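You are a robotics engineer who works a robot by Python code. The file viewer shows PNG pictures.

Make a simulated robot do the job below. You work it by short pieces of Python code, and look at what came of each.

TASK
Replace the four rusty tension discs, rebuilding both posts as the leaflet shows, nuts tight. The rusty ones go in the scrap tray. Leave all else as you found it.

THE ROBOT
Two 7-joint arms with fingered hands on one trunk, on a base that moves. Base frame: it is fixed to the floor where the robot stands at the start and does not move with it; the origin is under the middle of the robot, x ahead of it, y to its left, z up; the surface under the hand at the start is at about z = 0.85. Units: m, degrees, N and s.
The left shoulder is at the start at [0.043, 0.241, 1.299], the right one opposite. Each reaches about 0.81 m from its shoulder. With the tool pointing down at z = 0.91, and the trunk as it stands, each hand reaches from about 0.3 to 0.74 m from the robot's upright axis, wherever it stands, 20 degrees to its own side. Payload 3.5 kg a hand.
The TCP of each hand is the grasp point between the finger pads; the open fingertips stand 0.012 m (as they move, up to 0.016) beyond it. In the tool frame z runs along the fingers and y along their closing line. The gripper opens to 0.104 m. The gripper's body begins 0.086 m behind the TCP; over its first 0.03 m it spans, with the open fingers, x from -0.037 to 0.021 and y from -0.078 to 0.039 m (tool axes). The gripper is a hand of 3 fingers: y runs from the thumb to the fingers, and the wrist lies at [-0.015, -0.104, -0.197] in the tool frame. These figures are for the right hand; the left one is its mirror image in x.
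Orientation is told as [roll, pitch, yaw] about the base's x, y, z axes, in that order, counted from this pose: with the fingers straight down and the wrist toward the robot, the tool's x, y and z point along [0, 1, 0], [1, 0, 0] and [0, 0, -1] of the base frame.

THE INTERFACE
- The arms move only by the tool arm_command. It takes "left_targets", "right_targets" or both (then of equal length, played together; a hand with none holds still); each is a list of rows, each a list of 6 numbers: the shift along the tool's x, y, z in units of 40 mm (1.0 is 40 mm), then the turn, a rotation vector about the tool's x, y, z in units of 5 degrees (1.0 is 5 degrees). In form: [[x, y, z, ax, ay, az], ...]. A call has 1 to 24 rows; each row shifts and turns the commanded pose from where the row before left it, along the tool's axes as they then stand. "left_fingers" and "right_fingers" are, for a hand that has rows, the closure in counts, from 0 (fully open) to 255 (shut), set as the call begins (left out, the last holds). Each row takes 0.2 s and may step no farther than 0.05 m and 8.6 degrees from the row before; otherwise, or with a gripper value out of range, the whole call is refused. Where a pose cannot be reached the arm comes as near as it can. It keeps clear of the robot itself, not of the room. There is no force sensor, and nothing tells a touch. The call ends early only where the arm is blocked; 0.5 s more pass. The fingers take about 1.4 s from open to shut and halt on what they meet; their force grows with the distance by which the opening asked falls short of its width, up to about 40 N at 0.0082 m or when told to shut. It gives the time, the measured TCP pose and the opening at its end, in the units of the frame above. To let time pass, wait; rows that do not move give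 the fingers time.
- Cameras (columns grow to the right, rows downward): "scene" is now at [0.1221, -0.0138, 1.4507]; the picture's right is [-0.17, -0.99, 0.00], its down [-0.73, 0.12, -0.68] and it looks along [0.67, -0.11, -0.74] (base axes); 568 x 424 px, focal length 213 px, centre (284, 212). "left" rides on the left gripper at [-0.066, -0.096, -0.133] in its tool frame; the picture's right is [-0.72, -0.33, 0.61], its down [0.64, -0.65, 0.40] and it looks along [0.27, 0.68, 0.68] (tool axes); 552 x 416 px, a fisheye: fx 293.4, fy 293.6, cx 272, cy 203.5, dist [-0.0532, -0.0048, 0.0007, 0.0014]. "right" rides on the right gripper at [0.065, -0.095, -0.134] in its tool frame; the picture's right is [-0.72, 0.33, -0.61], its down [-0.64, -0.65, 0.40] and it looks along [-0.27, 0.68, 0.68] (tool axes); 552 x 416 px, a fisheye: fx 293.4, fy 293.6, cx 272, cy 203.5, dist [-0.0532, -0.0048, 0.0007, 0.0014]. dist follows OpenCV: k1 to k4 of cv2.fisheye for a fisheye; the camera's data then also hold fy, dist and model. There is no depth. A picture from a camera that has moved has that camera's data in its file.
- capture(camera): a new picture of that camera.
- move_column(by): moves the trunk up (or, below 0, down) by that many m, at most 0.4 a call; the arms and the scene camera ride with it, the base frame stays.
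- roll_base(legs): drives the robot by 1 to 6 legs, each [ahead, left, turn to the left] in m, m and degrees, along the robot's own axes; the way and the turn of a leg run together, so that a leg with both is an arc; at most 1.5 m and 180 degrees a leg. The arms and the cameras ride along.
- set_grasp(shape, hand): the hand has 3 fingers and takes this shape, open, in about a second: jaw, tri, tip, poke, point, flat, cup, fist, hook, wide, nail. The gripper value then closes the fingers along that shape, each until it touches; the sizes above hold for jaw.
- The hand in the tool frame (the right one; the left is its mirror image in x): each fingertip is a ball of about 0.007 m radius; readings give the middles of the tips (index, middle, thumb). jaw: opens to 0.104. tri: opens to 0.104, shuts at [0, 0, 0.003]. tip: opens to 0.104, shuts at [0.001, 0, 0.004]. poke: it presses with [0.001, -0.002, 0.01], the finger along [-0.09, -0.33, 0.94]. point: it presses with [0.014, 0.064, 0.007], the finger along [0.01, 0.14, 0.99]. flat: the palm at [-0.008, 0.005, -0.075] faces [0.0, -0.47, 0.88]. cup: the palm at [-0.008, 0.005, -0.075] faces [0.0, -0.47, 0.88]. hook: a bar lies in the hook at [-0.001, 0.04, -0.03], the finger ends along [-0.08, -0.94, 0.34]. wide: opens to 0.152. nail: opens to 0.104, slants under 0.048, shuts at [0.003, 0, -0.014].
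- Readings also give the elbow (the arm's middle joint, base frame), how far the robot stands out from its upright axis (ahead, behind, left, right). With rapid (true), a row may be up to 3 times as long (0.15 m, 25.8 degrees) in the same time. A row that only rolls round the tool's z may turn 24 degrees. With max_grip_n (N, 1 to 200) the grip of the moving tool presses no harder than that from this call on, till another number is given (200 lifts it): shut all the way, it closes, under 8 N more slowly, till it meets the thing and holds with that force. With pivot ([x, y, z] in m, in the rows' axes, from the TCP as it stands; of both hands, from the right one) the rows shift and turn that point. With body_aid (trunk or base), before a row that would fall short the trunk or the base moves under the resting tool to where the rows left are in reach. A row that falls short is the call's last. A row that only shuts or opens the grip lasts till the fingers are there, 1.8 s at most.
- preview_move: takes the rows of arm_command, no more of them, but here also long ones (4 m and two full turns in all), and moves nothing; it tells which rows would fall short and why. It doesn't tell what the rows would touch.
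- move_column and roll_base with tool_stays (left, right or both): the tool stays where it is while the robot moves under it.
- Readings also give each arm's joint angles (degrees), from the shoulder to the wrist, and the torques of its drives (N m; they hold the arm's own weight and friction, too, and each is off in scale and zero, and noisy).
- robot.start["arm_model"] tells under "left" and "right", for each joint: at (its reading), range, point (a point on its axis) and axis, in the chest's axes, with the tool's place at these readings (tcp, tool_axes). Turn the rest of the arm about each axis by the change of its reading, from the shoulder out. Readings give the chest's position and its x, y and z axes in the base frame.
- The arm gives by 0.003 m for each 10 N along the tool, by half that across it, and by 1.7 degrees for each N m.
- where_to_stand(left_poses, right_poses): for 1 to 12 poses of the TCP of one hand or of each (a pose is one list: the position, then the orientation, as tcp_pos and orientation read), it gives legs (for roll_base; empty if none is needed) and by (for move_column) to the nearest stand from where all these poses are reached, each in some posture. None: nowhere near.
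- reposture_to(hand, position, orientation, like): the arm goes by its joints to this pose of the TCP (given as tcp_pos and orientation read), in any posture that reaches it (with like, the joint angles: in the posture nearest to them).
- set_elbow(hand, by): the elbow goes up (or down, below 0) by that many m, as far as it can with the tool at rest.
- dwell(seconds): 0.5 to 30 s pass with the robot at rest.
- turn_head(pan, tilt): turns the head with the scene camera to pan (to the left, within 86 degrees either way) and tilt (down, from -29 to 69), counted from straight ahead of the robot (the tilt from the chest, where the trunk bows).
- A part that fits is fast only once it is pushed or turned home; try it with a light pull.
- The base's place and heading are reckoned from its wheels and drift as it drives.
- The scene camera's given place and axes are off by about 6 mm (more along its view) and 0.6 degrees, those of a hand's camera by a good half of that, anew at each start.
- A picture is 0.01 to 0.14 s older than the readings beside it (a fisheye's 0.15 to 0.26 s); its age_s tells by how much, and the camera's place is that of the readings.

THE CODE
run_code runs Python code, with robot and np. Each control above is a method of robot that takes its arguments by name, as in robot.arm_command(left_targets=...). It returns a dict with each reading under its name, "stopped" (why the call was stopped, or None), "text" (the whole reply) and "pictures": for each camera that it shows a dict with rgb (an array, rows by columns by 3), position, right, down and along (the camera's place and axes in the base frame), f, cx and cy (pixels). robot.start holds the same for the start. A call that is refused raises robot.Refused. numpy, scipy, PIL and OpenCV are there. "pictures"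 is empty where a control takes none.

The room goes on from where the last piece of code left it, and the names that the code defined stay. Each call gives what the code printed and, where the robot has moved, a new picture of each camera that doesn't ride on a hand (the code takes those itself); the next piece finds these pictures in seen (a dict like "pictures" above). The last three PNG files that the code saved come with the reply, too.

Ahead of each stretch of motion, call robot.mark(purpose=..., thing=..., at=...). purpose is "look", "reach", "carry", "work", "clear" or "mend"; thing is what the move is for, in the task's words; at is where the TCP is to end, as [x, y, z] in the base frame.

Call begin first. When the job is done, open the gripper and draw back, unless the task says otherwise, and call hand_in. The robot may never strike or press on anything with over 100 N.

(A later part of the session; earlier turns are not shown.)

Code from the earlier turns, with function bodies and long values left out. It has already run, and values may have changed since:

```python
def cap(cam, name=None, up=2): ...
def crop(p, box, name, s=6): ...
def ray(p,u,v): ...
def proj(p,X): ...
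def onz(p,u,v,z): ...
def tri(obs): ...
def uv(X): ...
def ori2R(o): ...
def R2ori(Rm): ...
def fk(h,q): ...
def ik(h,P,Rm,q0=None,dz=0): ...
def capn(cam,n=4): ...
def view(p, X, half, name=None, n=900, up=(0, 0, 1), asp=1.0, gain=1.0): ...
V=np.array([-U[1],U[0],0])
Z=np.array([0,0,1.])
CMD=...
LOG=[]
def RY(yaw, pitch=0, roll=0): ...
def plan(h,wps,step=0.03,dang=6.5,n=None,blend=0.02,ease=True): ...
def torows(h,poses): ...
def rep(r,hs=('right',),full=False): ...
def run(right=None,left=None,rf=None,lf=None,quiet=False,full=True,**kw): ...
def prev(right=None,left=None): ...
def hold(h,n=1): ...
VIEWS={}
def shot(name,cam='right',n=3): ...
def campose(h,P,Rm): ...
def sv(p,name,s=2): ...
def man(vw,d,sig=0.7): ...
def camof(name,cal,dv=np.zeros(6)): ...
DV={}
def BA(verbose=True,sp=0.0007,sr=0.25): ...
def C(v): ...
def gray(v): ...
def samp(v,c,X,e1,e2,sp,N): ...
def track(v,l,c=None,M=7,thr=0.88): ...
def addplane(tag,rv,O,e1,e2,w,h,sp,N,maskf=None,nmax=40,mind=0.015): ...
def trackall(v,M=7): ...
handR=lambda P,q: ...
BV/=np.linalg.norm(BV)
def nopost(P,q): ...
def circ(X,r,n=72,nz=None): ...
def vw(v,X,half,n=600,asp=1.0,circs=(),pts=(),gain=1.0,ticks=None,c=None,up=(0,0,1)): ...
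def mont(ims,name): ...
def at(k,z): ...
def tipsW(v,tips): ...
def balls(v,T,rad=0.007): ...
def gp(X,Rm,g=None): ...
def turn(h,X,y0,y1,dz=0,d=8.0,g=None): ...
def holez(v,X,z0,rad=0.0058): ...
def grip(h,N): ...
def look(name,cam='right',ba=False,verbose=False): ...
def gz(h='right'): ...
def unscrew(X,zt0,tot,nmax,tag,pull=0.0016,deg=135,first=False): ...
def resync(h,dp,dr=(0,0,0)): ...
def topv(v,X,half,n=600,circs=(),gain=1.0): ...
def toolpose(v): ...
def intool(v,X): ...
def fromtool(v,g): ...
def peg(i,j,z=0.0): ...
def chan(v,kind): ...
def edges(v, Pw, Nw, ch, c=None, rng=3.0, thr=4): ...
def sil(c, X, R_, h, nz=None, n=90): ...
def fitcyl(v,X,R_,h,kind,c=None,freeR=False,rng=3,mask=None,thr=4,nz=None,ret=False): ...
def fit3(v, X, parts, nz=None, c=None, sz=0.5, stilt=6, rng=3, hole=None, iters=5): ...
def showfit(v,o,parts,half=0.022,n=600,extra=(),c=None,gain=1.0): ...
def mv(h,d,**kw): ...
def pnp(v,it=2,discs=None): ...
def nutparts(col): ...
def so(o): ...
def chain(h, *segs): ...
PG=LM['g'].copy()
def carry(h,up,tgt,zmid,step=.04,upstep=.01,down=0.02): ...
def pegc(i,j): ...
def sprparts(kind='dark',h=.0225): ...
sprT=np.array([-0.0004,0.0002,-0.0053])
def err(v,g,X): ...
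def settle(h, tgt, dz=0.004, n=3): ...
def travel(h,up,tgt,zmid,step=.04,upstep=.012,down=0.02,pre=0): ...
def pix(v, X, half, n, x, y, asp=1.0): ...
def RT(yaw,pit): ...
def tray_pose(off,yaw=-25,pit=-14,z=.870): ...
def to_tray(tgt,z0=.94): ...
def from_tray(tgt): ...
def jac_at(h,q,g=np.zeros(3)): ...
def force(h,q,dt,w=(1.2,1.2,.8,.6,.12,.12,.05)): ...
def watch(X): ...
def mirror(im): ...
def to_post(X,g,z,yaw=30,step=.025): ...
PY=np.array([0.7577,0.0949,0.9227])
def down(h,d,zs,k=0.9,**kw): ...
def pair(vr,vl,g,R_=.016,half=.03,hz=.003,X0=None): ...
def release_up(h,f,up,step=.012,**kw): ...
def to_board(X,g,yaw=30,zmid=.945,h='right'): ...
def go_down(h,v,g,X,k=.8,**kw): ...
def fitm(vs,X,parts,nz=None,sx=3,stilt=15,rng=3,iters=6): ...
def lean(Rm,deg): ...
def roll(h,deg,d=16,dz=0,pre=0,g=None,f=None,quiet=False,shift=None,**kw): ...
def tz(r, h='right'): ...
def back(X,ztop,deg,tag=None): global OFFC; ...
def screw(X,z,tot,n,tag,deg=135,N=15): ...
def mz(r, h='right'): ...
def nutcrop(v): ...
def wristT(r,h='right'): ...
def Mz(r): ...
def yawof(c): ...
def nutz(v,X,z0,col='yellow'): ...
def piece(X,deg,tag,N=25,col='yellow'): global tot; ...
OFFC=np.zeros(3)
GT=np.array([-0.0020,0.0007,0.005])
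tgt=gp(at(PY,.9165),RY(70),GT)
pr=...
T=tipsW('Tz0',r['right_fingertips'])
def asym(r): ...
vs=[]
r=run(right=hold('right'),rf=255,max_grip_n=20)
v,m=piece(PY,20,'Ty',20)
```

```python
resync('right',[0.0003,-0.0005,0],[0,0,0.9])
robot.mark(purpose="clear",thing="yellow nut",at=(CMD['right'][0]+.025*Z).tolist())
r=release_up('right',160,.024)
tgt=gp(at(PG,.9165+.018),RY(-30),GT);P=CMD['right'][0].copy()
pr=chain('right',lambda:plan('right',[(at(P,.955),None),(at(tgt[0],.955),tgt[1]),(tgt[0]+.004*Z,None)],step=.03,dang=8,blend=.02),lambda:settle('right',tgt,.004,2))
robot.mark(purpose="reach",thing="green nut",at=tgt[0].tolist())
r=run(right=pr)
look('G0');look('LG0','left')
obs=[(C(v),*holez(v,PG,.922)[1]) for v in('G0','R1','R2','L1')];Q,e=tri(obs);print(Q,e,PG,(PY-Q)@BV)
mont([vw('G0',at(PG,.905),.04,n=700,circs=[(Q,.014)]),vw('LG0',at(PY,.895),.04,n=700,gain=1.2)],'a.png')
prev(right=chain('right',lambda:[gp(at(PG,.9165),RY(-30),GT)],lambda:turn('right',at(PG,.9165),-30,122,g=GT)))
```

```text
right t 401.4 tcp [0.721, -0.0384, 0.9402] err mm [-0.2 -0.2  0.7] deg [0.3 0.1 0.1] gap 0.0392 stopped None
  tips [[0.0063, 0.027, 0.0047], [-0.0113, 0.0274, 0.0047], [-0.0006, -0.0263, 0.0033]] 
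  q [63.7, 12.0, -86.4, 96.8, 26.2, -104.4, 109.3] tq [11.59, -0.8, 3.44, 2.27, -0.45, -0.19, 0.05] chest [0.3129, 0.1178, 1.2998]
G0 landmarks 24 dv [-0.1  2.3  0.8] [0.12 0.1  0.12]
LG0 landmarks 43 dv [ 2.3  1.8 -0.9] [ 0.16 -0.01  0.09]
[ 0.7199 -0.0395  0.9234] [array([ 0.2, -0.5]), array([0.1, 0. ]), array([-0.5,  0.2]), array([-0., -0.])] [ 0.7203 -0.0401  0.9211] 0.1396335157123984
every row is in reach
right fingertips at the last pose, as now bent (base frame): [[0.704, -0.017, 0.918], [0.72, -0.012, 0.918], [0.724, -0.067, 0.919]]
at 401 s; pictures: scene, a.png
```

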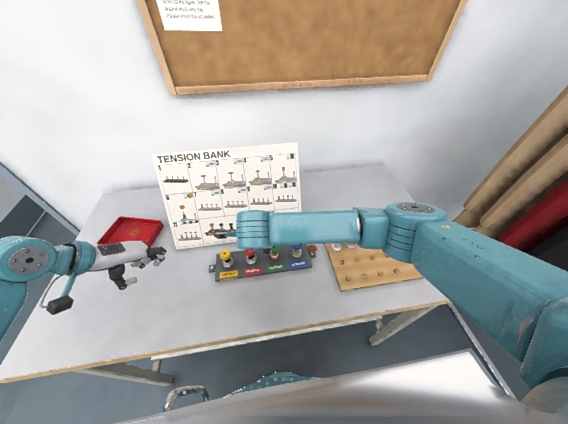

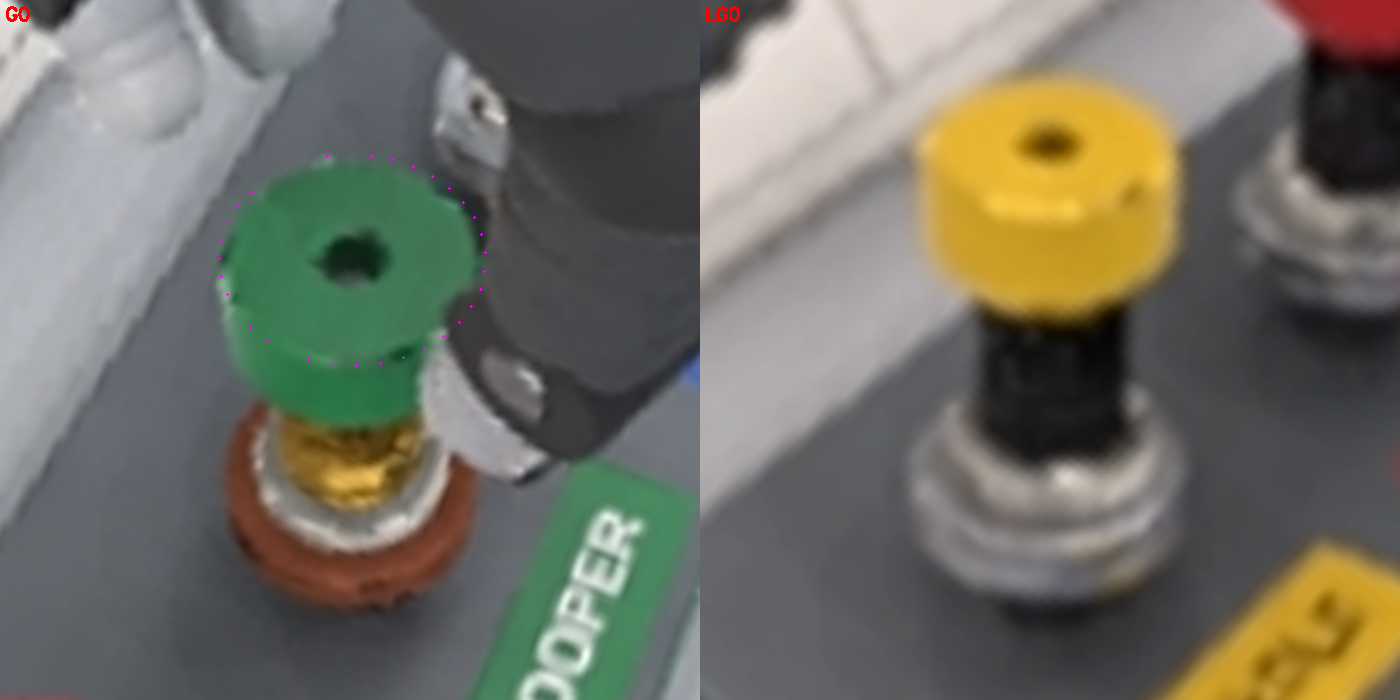

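```python
PG=np.array([0.7199,-0.0398,0.9228])
r=go_down('right','G0',GT,at(PG,.9163),k=.7,rf=163,quiet=True)
look('G1');d=err('G1',GT,at(PG,.9163));ZG0=nutz('G1',PG,.922,'green');print(ZG0,holez('G1',PG,.9228))
robot.mark(purpose="work",thing="green nut",at=CMD['right'][0].tolist())
r=run(right=hold('right'),rf=255,max_grip_n=22);shot('G2');pnp('G2');print(nutz('G2',PG,.922,'green'))
r=roll('right',30,d=9,dz=.0001);print('Mz %.2f'%Mz(r));shot('G3');pnp('G3');print(DV['G3'])
mont([nutcrop(v) for v in('G1','G2','G3')],'a.png')
```

```text
G0 part at [ 0.7202 -0.0378  0.9353] to target mm [ -0.3  -2.  -19. ]
G1 landmarks 21 dv [-1.   0.7  0.1] [0.16 0.07 0.19]
G1 part at [ 0.7191 -0.0407  0.9157] to target mm [0.8 0.9 0.6]
(np.float64(922.33), np.float64(-0.13), np.float64(0.04), 167) (array([ 0.7198, -0.0398,  0.9225]), array([267.8108, 262.0231]))
right t 404.2 tcp [0.7186, -0.0389, 0.9211] err mm [-2.4  0.7  0.6] deg [0.2 0.2 0.1] gap 0.022 stopped None
  tips [[0.0061, 0.0169, 0.0042], [-0.0109, 0.0162, 0.0041], [-0.0003, -0.0203, 0.0032]] 
  q [61.9, 12.2, -87.5, 95.1, 24.3, -102.1, 109.7] tq [11.25, -1.67, 3.1, 2.55, -0.25, -0.22, 0.07] chest [0.3131, 0.1176, 1.2998]
(np.float64(922.25), np.float64(-0.22), np.float64(-0.07), 139)
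right t 405.7 tcp [0.7176, -0.0397, 0.9214] err mm [-2.3 -0.3  0.8] deg [-0.2  0.2  0.1] gap 0.02 stopped None
  tips [[0.0061, 0.0169, 0.0042], [-0.0103, 0.0163, 0.0026], [0.0, -0.018, 0.0017]] 
  q [66.1, 22.1, -93.4, 104.3, 24.4, -81.8, 89.7] tq [10.52, -1.87, 3.16, 3.42, 0.23, 0.46, 0.05] chest [0.3133, 0.1175, 1.3001]
Mz -0.02
[-0.0011  0.0008 -0.0006 -0.0029 -0.0023 -0.0041]
at 406 s; pictures: scene, a.png
```

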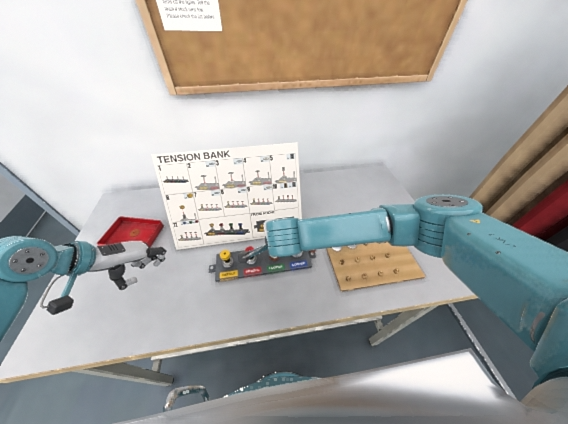

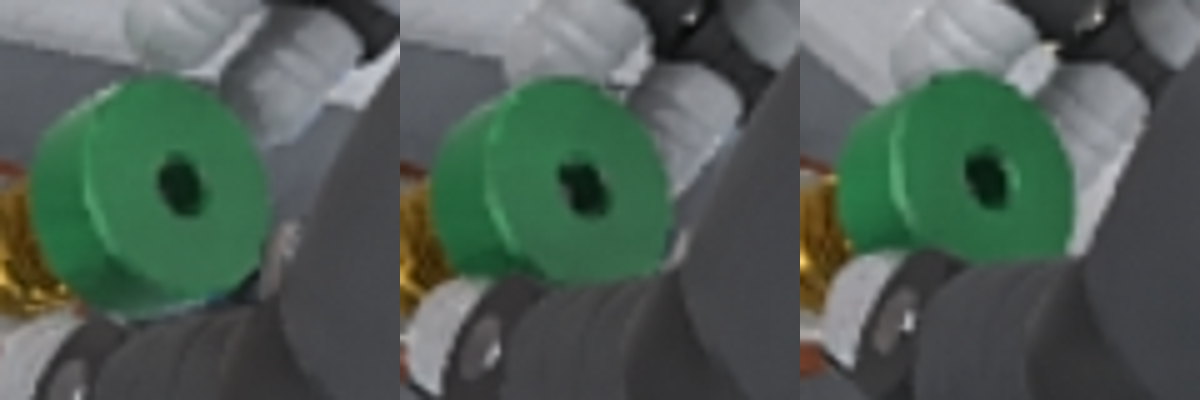

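```python
OFFC=np.array([-0.0008,0.0005,-0.0002])
r=roll('right',120,d=11,dz=.00033,quiet=True,max_grip_n=15);tot=150
def unscrew(X,zt0,tot,nmax,tag,col,deg=150,pullfrom=1250):
    for i in range(nmax):
        zt=zt0+tot/360*.001
        r,v0=back(X,zt,-deg,f'{tag}{tot}')
        grip('right',15);pull=.0016 if tot+deg>=pullfrom else 0
        r=roll('right',deg,d=11,dz=deg/360*.001+pull,quiet=True);tot+=deg
        if r['stopped']: break
        v=f'{tag}{tot}';shot(v,n=2);n=pnp(v);Q,w=holez(v,X,zt0+tot/360*.001+.0005)
        ex=(Q[2]-zt0-tot/360*.001)*1e3
        print(tot,n,Q,'excess mm %.2f'%ex,'dv',(DV[v0][:3]*1e3).round(1),(DV[v][:3]*1e3).round(1),'asym %.1f'%asym(r),'gap',r['right_finger_gap'],r['right_joint torques'][4:])
        if ex>0.8 or ex<-0.8 or abs(asym(r))>4: break
    return tot,v
tot,v=unscrew(PG,.9226,tot,4,'Ug','green')
mont([vw(v,at(PG,.915),.035,n=600)],'a.png')
```

```text
300 15 [ 0.7199 -0.0398  0.9239] excess mm 0.46 dv [-0.6  1.7  0.1] [-2.3  0.2  0.1] asym -0.5 gap 0.02 [0.23, 0.5, -0.14]
450 15 [ 0.7196 -0.0397  0.9241] excess mm 0.22 dv [-0.9  2.1  0. ] [-0.5  0.9 -0.4] asym -0.5 gap 0.0193 [0.17, -0.66, 0.03]
600 15 [ 0.7197 -0.0397  0.9247] excess mm 0.46 dv [-0.5  2.5  0.6] [-1.5  1.1 -0.5] asym -0.7 gap 0.0178 [-0.11, 0.18, -0.07]
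750 15 [ 0.7197 -0.0397  0.925 ] excess mm 0.31 dv [-0.6  1.6 -1.4] [-0.3  1.4 -1.4] asym -0.6 gap 0.0192 [-0.02, -0.92, 0.1]
at 444 s; pictures: scene, a.png
```

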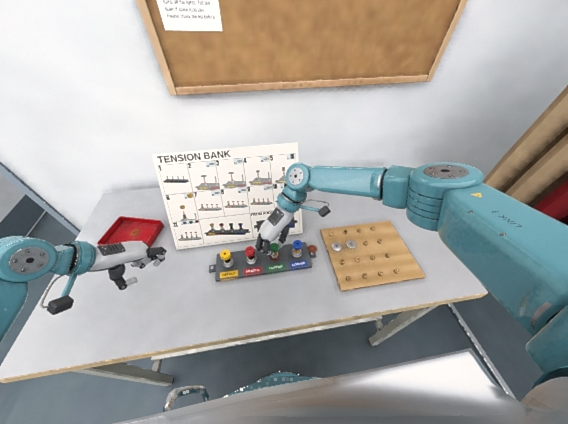

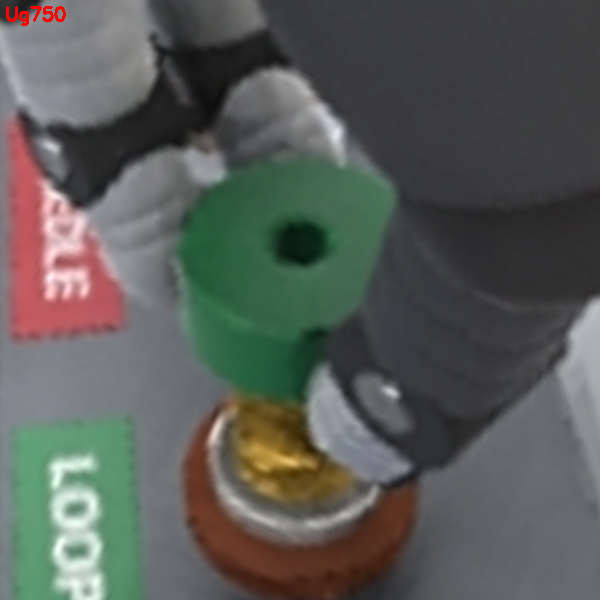

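```python
tot,v=unscrew(PG,.9229,tot,6,'Ug','green',pullfrom=1340)
mont([vw(v,at(PG,.915),.035,n=600)],'a.png')
```

```text
900 15 [ 0.7198 -0.0398  0.9254] excess mm 0.05 dv [-0.8  1.6 -2.7] [-0.4  0.8 -2.6] asym -1.1 gap 0.0179 [-0.03, -0.3, 0.07]
1050 15 [ 0.7199 -0.0398  0.9257] excess mm -0.14 dv [-1.2  1.4 -2.7] [-0.4  0.7 -2.2] asym 1.2 gap 0.0179 [0.26, -0.62, 0.12]
1200 15 [ 0.7197 -0.0397  0.926 ] excess mm -0.26 dv [-1.7  1.5 -2.8] [-0.4  0.8 -2.9] asym 0.9 gap 0.0193 [0.15, -0.29, -0.02]
1350 16 [ 0.72   -0.0399  0.9268] excess mm 0.14 dv [-0.7  1.6 -3.2] [-0.5  1.  -4.8] asym 0.8 gap 0.0214 [0.21, -0.23, 0.0]
1500 15 [ 0.7202 -0.0399  0.927 ] excess mm -0.04 dv [-0.5  0.7 -3.1] [-0.2  0.7 -4.9] asym -0.7 gap 0.0203 [0.15, -0.37, 0.01]
1650 15 [ 0.7204 -0.04    0.9309] excess mm 3.39 dv [-0.2  2.2 -4.4] [-0.8  0.8 -4.5] asym -0.6 gap 0.0207 [0.38, 0.31, 0.01]
at 498 s; pictures: scene, a.png
```

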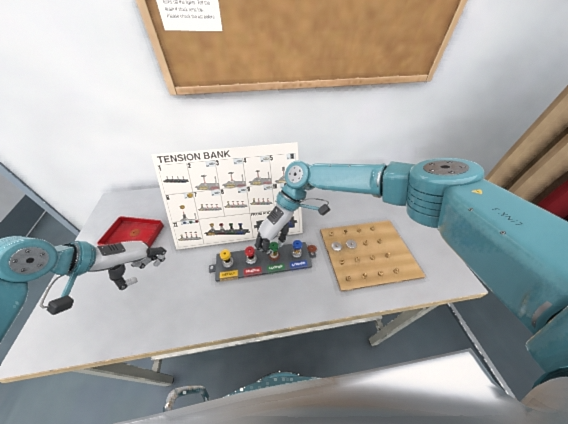

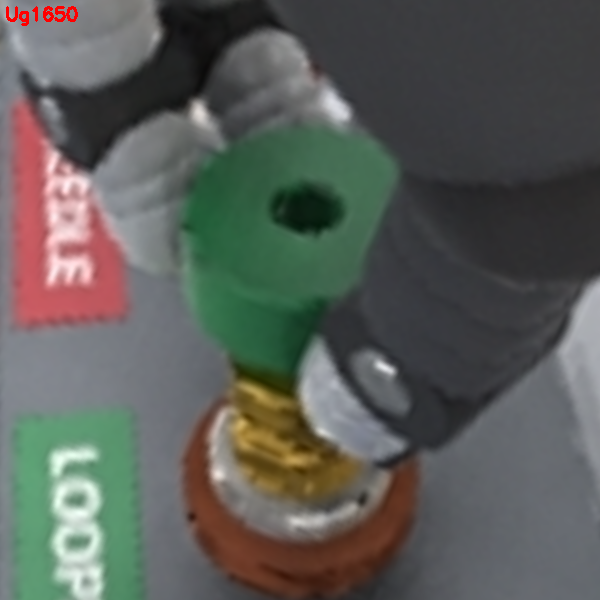

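```python
gz_=intool('Ug1500o',at(PG,.9271))[2];print(gz_)
def inhand(v,gz,X0,col):
    w=holez(v,X0,X0[2])[1];P,Rm=toolpose(v);return intool(v,onz(C(v),*w,P[2]-gz))
gN=inhand('Ug1650',gz_,at(PG,.9305),'green');print(gN)
resync('right',[-.0004,.001,-.0043],[0,0,np.degrees(DV['Ug1650'][5]+DV['Ug1500o'][5])/2]);OFFC=np.zeros(3)
def park(up,X,g,zmid=.96):
    tgt=gp(X,RY(30),g);P,Rm=CMD['right'];P=P.copy();t2=(tgt[0]+.005*Z,tgt[1])
    return chain('right',lambda:mv('right',up*Z,step=.008,ease=False),lambda:plan('right',[(at(P,max(zmid,P[2]+up+.01)),Rm),(at(tgt[0]+.02*V,tgt[0][2]+.045),tgt[1]),t2],step=.035,dang=8,blend=.035),lambda:settle('right',tgt,.005))
pr=park(.012,peg(2,3,.897),gN)
robot.mark(purpose="carry",thing="green nut",at=pr[-1][0].tolist())
r=run(right=pr,max_grip_n=12)
look('Gn1');g2=inhand('Gn1',gz_,fromtool('Gn1',gN),'green');print(g2)
o=fit3('Gn1',fromtool('Gn1',g2),nutparts('green'),sz=.3,stilt=4);print(so(o),peg(2,3))
mont([showfit('Gn1',o,nutparts('green'),half=.03,n=600,extra=pegc(2,3))],'a.png')
```

```text
-0.002947979874297079
[-0.0036  0.0021 -0.0029]
right t 502.1 tcp [0.6257, -0.3769, 0.8937] err mm [-2.2  0.6 -0.4] deg [-0.1  0.2 -0.2] gap 0.0212 stopped None
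  tips [[0.0061, 0.0162, 0.0039], [-0.0111, 0.0169, 0.0034], [0.0005, -0.0184, 0.0035]] 
  q [81.5, 70.9, -115.9, 91.1, 97.5, -16.6, -18.0] tq [8.27, 2.17, 3.72, -0.28, 0.23, 0.47, 0.04] chest [0.3138, 0.1185, 1.3017]
Gn1 landmarks 5 dv [-1.1  0.7 -0.1] [ 0.02  0.02 -0.05]
[-0.0035  0.001  -0.0029]
{'X': array([ 0.6292, -0.3805,  0.8966]), 'n': array([0.0666, 0.0099, 0.9977]), 'tilt': array([3.8, 0.6]), 'cnt': [58, 90], 'res': 0.37937828485760416} [ 0.6308 -0.3805  0.    ]
at 502 s; pictures: scene, a.png
```

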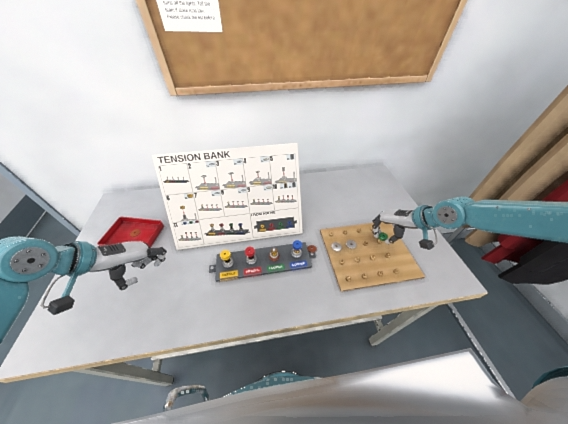

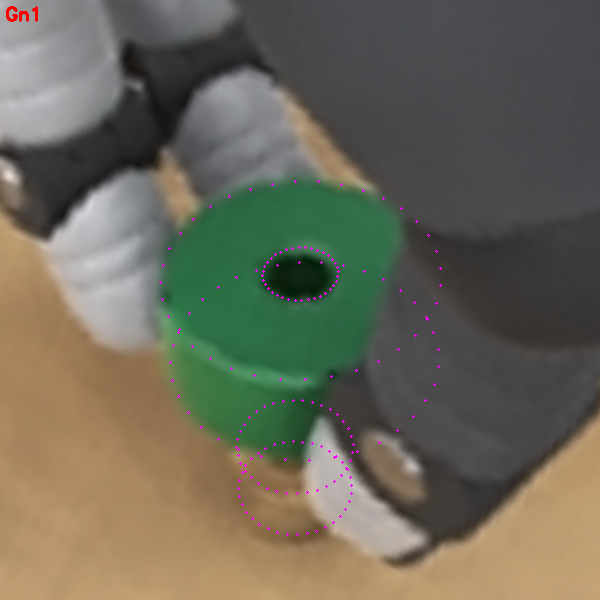

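```python
gN=intool('Gn1',o['X'])
r=down('right',[.0017,0],[.001,.005,.009,.013,.0155,.0165],k=1,max_grip_n=12)
look('Gn2');d=err('Gn2',gN,peg(2,3,.8802));print(holez('Gn2',peg(2,3),.881))
mont([vw('Gn2',peg(2,3,.875),.03,n=500,circs=pegc(2,3)+[(peg(2,3,.8802),.014)])],'a.png')
```

```text
right t 503.8 tcp [0.6269, -0.3774, 0.8791] err mm [-2.7  0.1  1.5] deg [-0.2  0.  -0.2] gap 0.0215 stopped None
  tips [[0.0061, 0.0162, 0.0039], [-0.0111, 0.0169, 0.0034], [0.0005, -0.0184, 0.0035]] 
  q [78.3, 69.0, -114.8, 88.3, 100.5, -14.7, -21.3] tq [7.71, 3.1, 2.51, 0.11, 0.12, 0.15, 0.09] chest [0.3137, 0.1187, 1.3017]
Gn2 landmarks 4 dv [-1.1  0.5 -0.1] [ 0.03 -0.03 -0.09]
Gn2 part at [ 0.6309 -0.3806  0.8802] to target mm [-0.   0.1  0. ]
(array([ 0.6309, -0.3803,  0.88  ]), array([272.8055, 263.2528]))
at 504 s; pictures: scene, a.png
```

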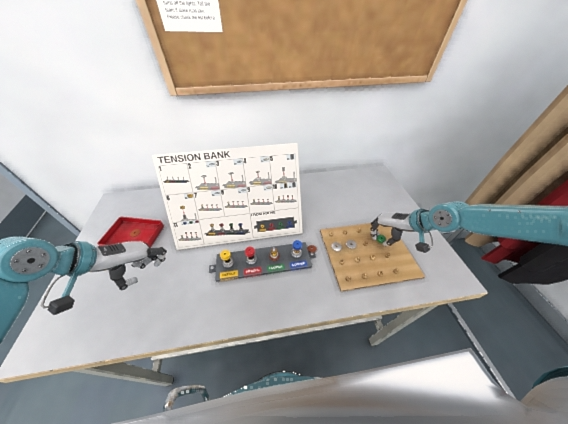

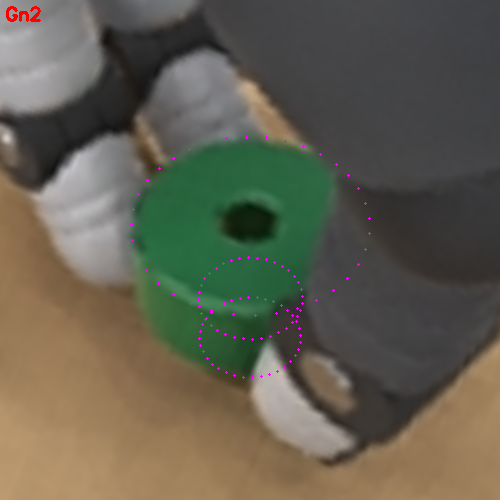

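```python
robot.mark(purpose="clear",thing="green nut",at=(CMD['right'][0]+.03*Z).tolist())
r=release_up('right',160,.028)
def from_board(X,g,yaw=30,zmid=.955):
    tgt=gp(X,RY(yaw),g);P=CMD['right'][0].copy();t2=(tgt[0]+.005*Z,tgt[1])
    return chain('right',lambda:plan('right',[(at(P+.03*V,zmid),None),(at(tgt[0],zmid),tgt[1]),(at(tgt[0],max(t2[0][2]+.002,zmid-.025)),None)],step=.04,blend=.025),lambda:plan('right',[t2],step=.012,ease=False),lambda:settle('right',tgt,.005))
pr=from_board(at(PG,.907+.012),sprT)
pl=plan('left',[watch(PG)],n=len(pr))
robot.mark(purpose="reach",thing="brass spring",at=pr[-1][0].tolist())
r=run(right=pr,left=pl,rf=168)
look('Gs1');look('LGs1','left')
cs=[(at(PG,.907),.0086),(at(PG,.8845),.0086),(at(PG,.8835),.012),(at(PG,.879),.016)]
mont([vw(v,at(PG,.897),.03,n=700,circs=cs,pts=[at(PG,.917)],gain=1.15) for v in('Gs1','LGs1')],'a.png');d=err('Gs1',sprT,at(PG,.907))
```

```text
right t 510.3 tcp [0.7195, -0.0397, 0.9149] err mm [-0.1 -0.2  1.2] deg [ 0.2 -0.1 -0.2] gap 0.0357 stopped None
  tips [[0.0063, 0.0249, 0.004], [-0.0111, 0.0249, 0.0042], [-0.0004, -0.0256, 0.0031]] 
  q [76.3, 28.9, -104.9, 104.5, 32.2, -52.9, 69.0] tq [11.95, 0.93, 4.23, 1.79, -0.28, 0.13, 0.06] chest [0.3132, 0.1196, 1.2995]
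left t 510.3 tcp [0.7229, 0.1477, 0.956] err mm [1.4 0.7 1. ] deg [-0.  -0.   0.1] gap 0.0419 stopped None
  tips [[-0.0009, 0.0274, -0.0138], [0.0092, -0.0037, -0.0468], [-0.001, -0.0285, -0.0144]] 
  q [19.1, 28.5, -23.9, 119.5, 44.0, -81.5, -10.9] tq [7.6, 2.45, 3.18, 4.74, 0.01, 0.42, 0.07] chest [0.3132, 0.1196, 1.2995]
Gs1 landmarks 49 dv [ 0.  -0.5  1.2] [ 0.15 -0.06 -0.14]
LGs1 landmarks 30 dv [3.2 4.  1.7] [ 0.17 -0.02  0.07]
Gs1 part at [ 0.7199 -0.0403  0.9202] to target mm [ -0.    0.5 -13.2]
at 510 s; pictures: scene, a.png
```

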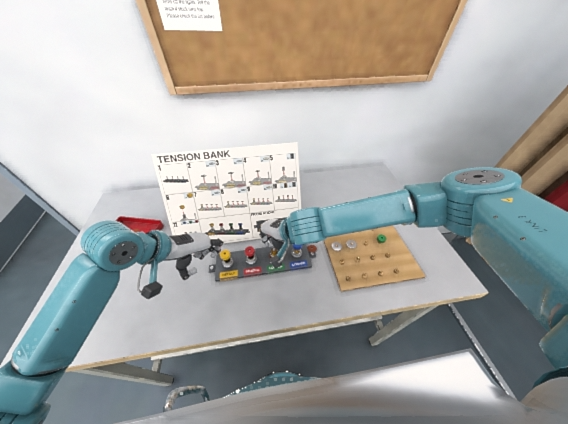

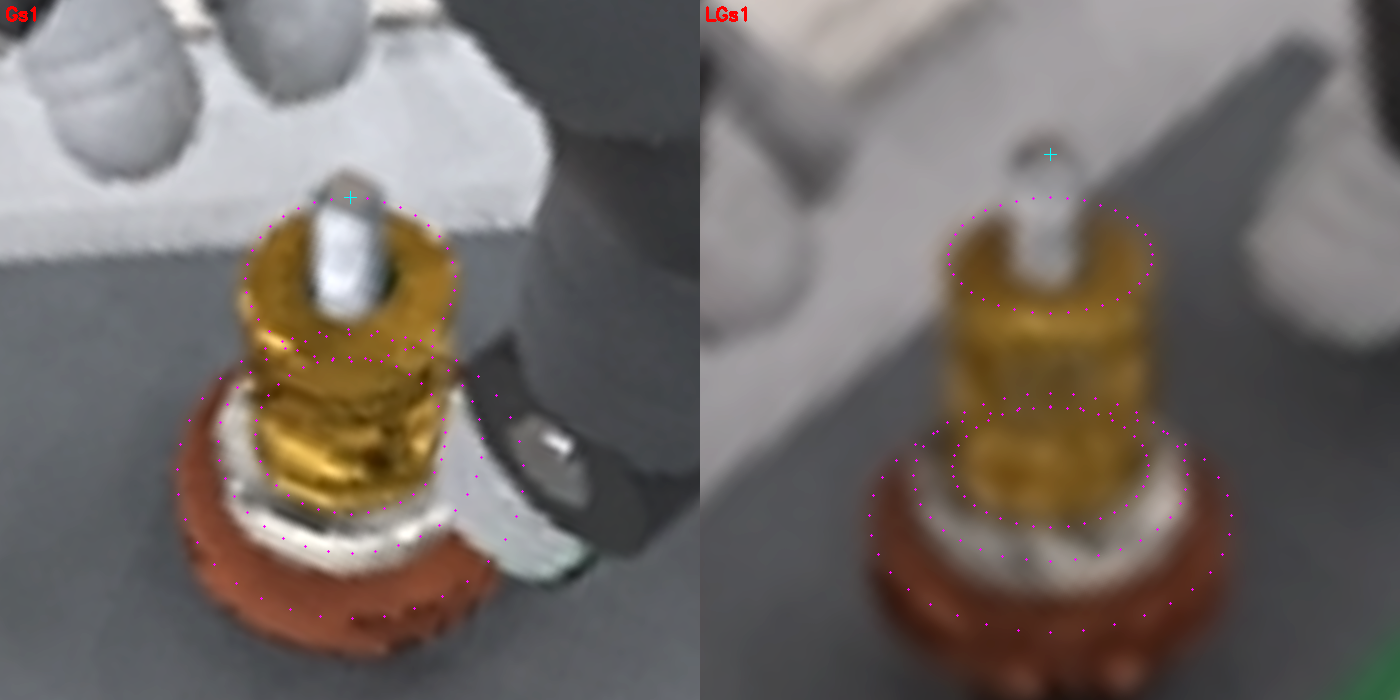

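```python
PG=np.array([0.7200,-0.0396,0.9228])
r=go_down('right','Gs1',sprT+[-.0004,0,0],at(PG,.907),k=.7,rf=178,quiet=True)
r=run(right=hold('right'),rf=255,max_grip_n=6)
look('Gs2');g=intool('Gs2',at(PG,.907));print(g)
gS=np.array([-0.0004,0.0002,g[2]])
pr=park(.04,peg(0,2,.903),gS,zmid=.965)
robot.mark(purpose="carry",thing="brass spring",at=pr[-1][0].tolist())
r=run(right=pr,max_grip_n=6)
look('Gs3');look('LGs3','left')
X=fromtool('Gs3',gS);print(X,peg(0,2))
mont([vw('Gs3',X-.012*Z,.028,n=700,circs=[(X,.0086),(X,.004),(X-.0215*Z,.0086)]+pegc(0,2)),vw('LGs3',at(PG,.89),.03,n=700,circs=[(at(PG,.8835),.012),(at(PG,.879),.016)],gain=1.2)],'a.png')
```

```text
Gs1 part at [ 0.72   -0.0407  0.9202] to target mm [ -0.    1.1 -13.2]
right t 513.1 tcp [0.7205, -0.0387, 0.9025] err mm [ 0.9 -0.   2. ] deg [ 0.2 -0.1 -0.2] gap 0.0117 stopped None
  tips [[0.0053, 0.0106, 0.0039], [-0.0112, 0.0102, 0.0039], [0.0001, -0.0179, 0.0025]] 
  q [74.4, 28.0, -105.0, 102.6, 30.4, -52.0, 69.3] tq [11.68, 0.54, 3.48, 1.34, -0.25, -0.04, 0.07] chest [0.3132, 0.1198, 1.2995]
Gs2 landmarks 46 dv [0.6 1.2 0.6] [ 0.19 -0.09 -0.11]
[-0.002  -0.0007 -0.0059]
right t 517.9 tcp [0.5392, -0.3018, 0.8977] err mm [-0.8  1.1  0.6] deg [ 0.2 -0.  -0.1] gap 0.0098 stopped None
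  tips [[0.0055, 0.0088, 0.0039], [-0.011, 0.009, 0.0041], [-0.0003, -0.0171, 0.0026]] 
  q [76.9, 84.0, -116.9, 118.1, 38.7, -19.1, 35.3] tq [4.85, 2.7, 3.0, 1.37, -0.03, 0.43, 0.1] chest [0.3131, 0.1197, 1.2999]
Gs3 landmarks 7 dv [0.3 2.  0.4] [ 0.27 -0.04 -0.02]
LGs3 landmarks 29 dv [2.8 1.8 2.2] [ 0.12 -0.02  0.05]
[ 0.5406 -0.3012  0.9034] [ 0.5403 -0.3032  0.    ]
at 518 s; pictures: scene, a.png
```

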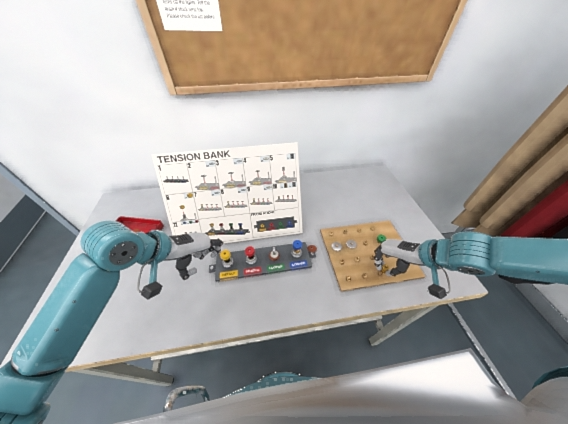

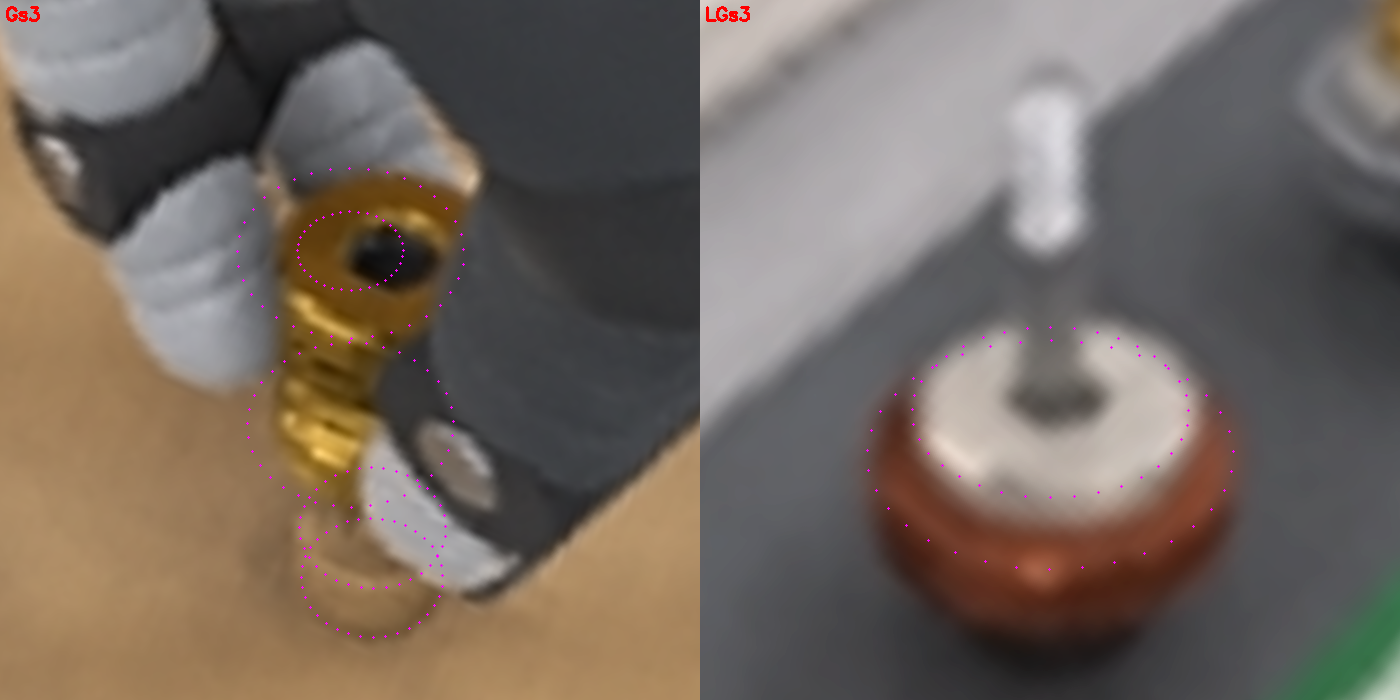

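```python
Q=onz(C('Gs3'),*pix('Gs3',X-.012*Z,.028,700,393,257),X[2]);gS=intool('Gs3',Q);gB=intool('Gs3',X-.0022*V-.0215*Z);print(gS,gB)
r=down('right',[0,0],[.002,.005,.006],max_grip_n=6,quiet=True)
look('Gs4');d=err('Gs4',gB,peg(0,2,.8665))
r=down('right',d,list(-d[2]*np.array([.1,.4,.75,1])),k=.9,max_grip_n=6)
look('Gs5');d=err('Gs5',gB,peg(0,2,.8665))
mont([vw('Gs5',peg(0,2,.878),.028,n=600,circs=[(peg(0,2,.888),.0086),(peg(0,2,.8665),.0086)]+pegc(0,2))],'a.png')
```

```text
[-0.0027 -0.0022 -0.0059] [-0.0024 -0.0009  0.0156]
Gs4 landmarks 7 dv [0.3 0.9 1.1] [ 0.14 -0.09 -0.17]
Gs4 part at [ 0.54   -0.3045  0.8766] to target mm [  0.3   1.3 -10.1]
right t 520.0 tcp [0.5411, -0.3021, 0.8814] err mm [ 0.8 -0.4  0.4] deg [ 0.2 -0.1 -0.1] gap 0.0099 stopped None
  tips [[0.0055, 0.0088, 0.0039], [-0.0106, 0.0085, 0.0036], [-0.0003, -0.0171, 0.0026]] 
  q [73.3, 81.7, -115.6, 115.6, 32.7, -17.4, 40.9] tq [4.56, 2.99, 2.48, 1.41, -0.04, 0.06, 0.06] chest [0.3129, 0.12, 1.2999]
Gs5 landmarks 6 dv [1.  0.8 0.8] [ 0.24 -0.1  -0.11]
Gs5 part at [ 0.541  -0.3034  0.8662] to target mm [-0.7  0.2  0.3]
at 520 s; pictures: scene, a.png
```

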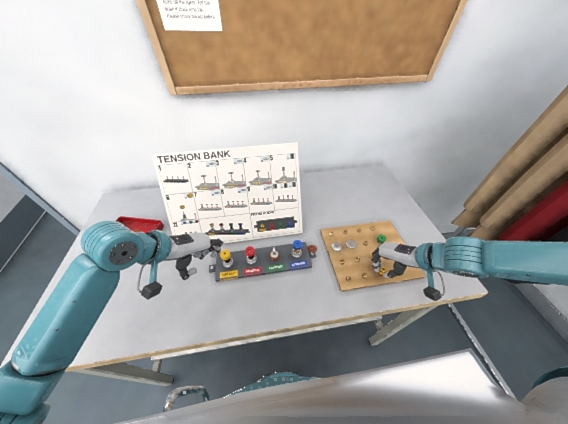

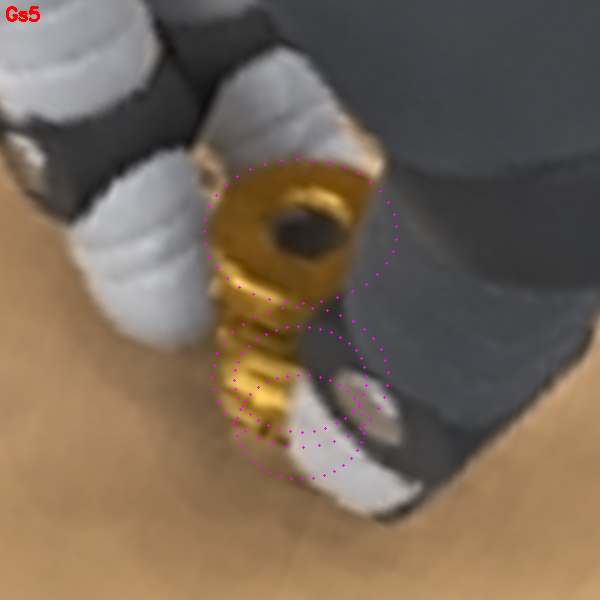

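```python
robot.mark(purpose="clear",thing="brass spring",at=(CMD['right'][0]+.028*Z).tolist())
r=release_up('right',178,.028)
look('Gs6');SPB=[dict(R=.0086,h=.0215,kind='yellow',thr=4),dict(R=.004,kind='dark',thr=8)]
XS=holez('Gs6',peg(0,2),.888);XS=onz(C('Gs6'),*XS[1],.888);print(XS)
a=vw('Gs6',peg(0,2,.878),.025,n=450,circs=[(XS,.0086)]+pegc(0,2))
GWP=np.array([0.0018,-0.0012,-0.009]);WG=at(PG,.8835)
hov=gp(at(PG,.955),RY(30),GWP);P=CMD['right'][0].copy()
robot.mark(purpose="reach",thing="white washer, green post",at=gp(WG,RY(30),GWP)[0].tolist())
r=run(right=plan('right',[(at(P+.03*V,.95),None),hov],step=.04,blend=.03),quiet=True)
r=robot.set_grasp(shape='nail',hand='right')
tgt=gp(WG+.009*Z,RY(30),GWP)
r=run(right=chain('right',lambda:hold('right',3),lambda:plan('right',[(tgt[0]+.005*Z,None)],step=.013),lambda:settle('right',tgt,.005)),rf=184)
look('Gw1');look('LGw1','left')
o=fitm(['Gw1','LGw1'],WG,[dict(R=.012,h=.004,kind='rust',sign=-1,thr=6,arc='near')],stilt=1,sx=1);print(o)
cs=[(WG,.012),(at(PG,.8795),.016)]
mont([a]+[vw(v,WG+.004*Z,.03,n=600,circs=cs,gain=1.15) for v in('Gw1','LGw1')],'a.png');d=err('Gw1',GWP,WG)
```

```text
Gs6 landmarks 8 dv [ 0.4  0.6 -2.3] [ 0.11 -0.1  -0.22]
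[ 0.5394 -0.3035  0.888 ]
right t 530.3 tcp [0.7208, -0.0416, 0.8842] err mm [-0.8 -0.5  0.7] deg [ 0.   0.  -0.2] gap 0.0292 stopped None
  tips [[0.0017, 0.0215, -0.014], [-0.0084, -0.0046, -0.0457], [0.0021, -0.0218, -0.0147]] 
  q [72.9, 27.4, -106.4, 99.4, 28.6, -49.2, 69.9] tq [11.61, -0.17, 3.7, 1.37, -0.31, 0.22, 0.07] chest [0.3134, 0.1172, 1.3015]
Gw1 landmarks 40 dv [ 0.3 -0.5  0.6] [ 0.16 -0.05 -0.12]
LGw1 landmarks 29 dv [2.8 1.8 2.1] [ 0.12 -0.01  0.05]
{'X': array([ 0.7195, -0.04  ,  0.8837]), 'n': array([-0.0042, -0.0016,  1.    ]), 'cnt': [42], 'res': 0.10985572030288651}
Gw1 part at [ 0.7203 -0.0401  0.8931] to target mm [-0.3  0.5 -9.6]
at 530 s; pictures: scene, a.png
```

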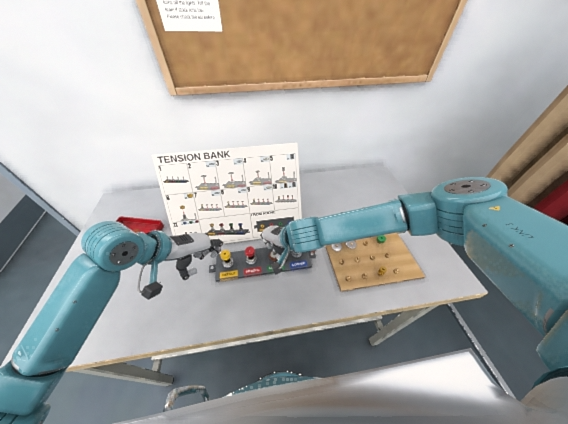

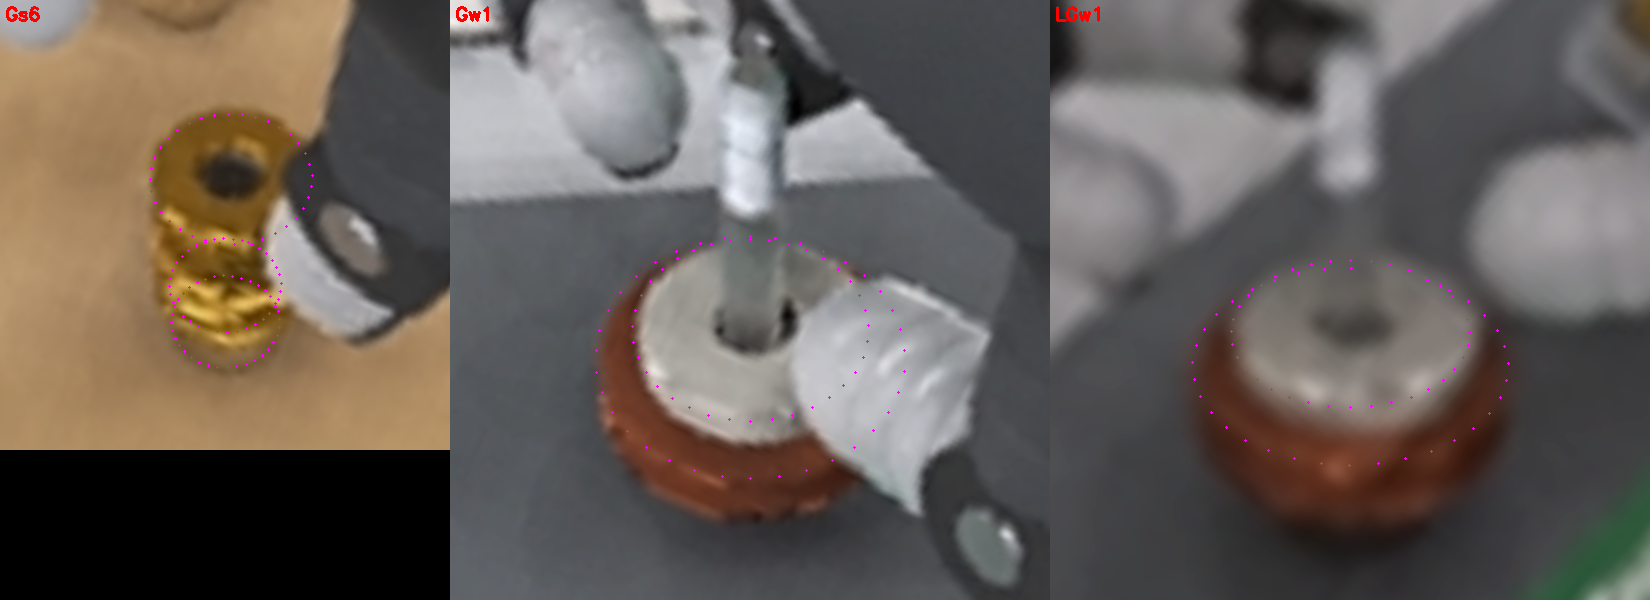

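```python
look('Gw1b');look('Gw1l','left')
d=err('Gw1b',GWP,WG)
r=LOG[-1][1];print(r['right_fingertips'],r['right_finger_gap'])
T=tipsW('Gw1b',r['right_fingertips']);print(T)
mont([vw('Gw1b',WG,.035,n=750,circs=[(WG,.012),(at(PG,.8795),.016)]),vw('Gw1l',WG,.04,n=750,circs=[(WG,.012),(at(PG,.8795),.016)],gain=1.25)],'a.png')
p=robot.capture(camera='scene');p=p['pictures']['scene'] if 'pictures' in p else p
sv(p,'b.png',2);sv(VIEWS['Gw1b'],'c.png',2)
```

```text
Gw1b landmarks 40 dv [ 0.3 -0.5  0.6] [ 0.16 -0.05 -0.12]
Gw1l landmarks 29 dv [2.8 1.8 2.1] [ 0.12 -0.01  0.05]
Gw1b part at [ 0.7203 -0.0401  0.8931] to target mm [-0.3  0.5 -9.6]
[[0.0017, 0.0215, -0.014], [-0.0084, -0.0046, -0.0457], [0.0021, -0.0218, -0.0147]] 0.0292
[[ 0.7424 -0.0348  0.8981]
 [ 0.7194 -0.051   0.9297]
 [ 0.7002 -0.0448  0.8987]]
at 530 s; pictures: a.png, b.png, c.png
```

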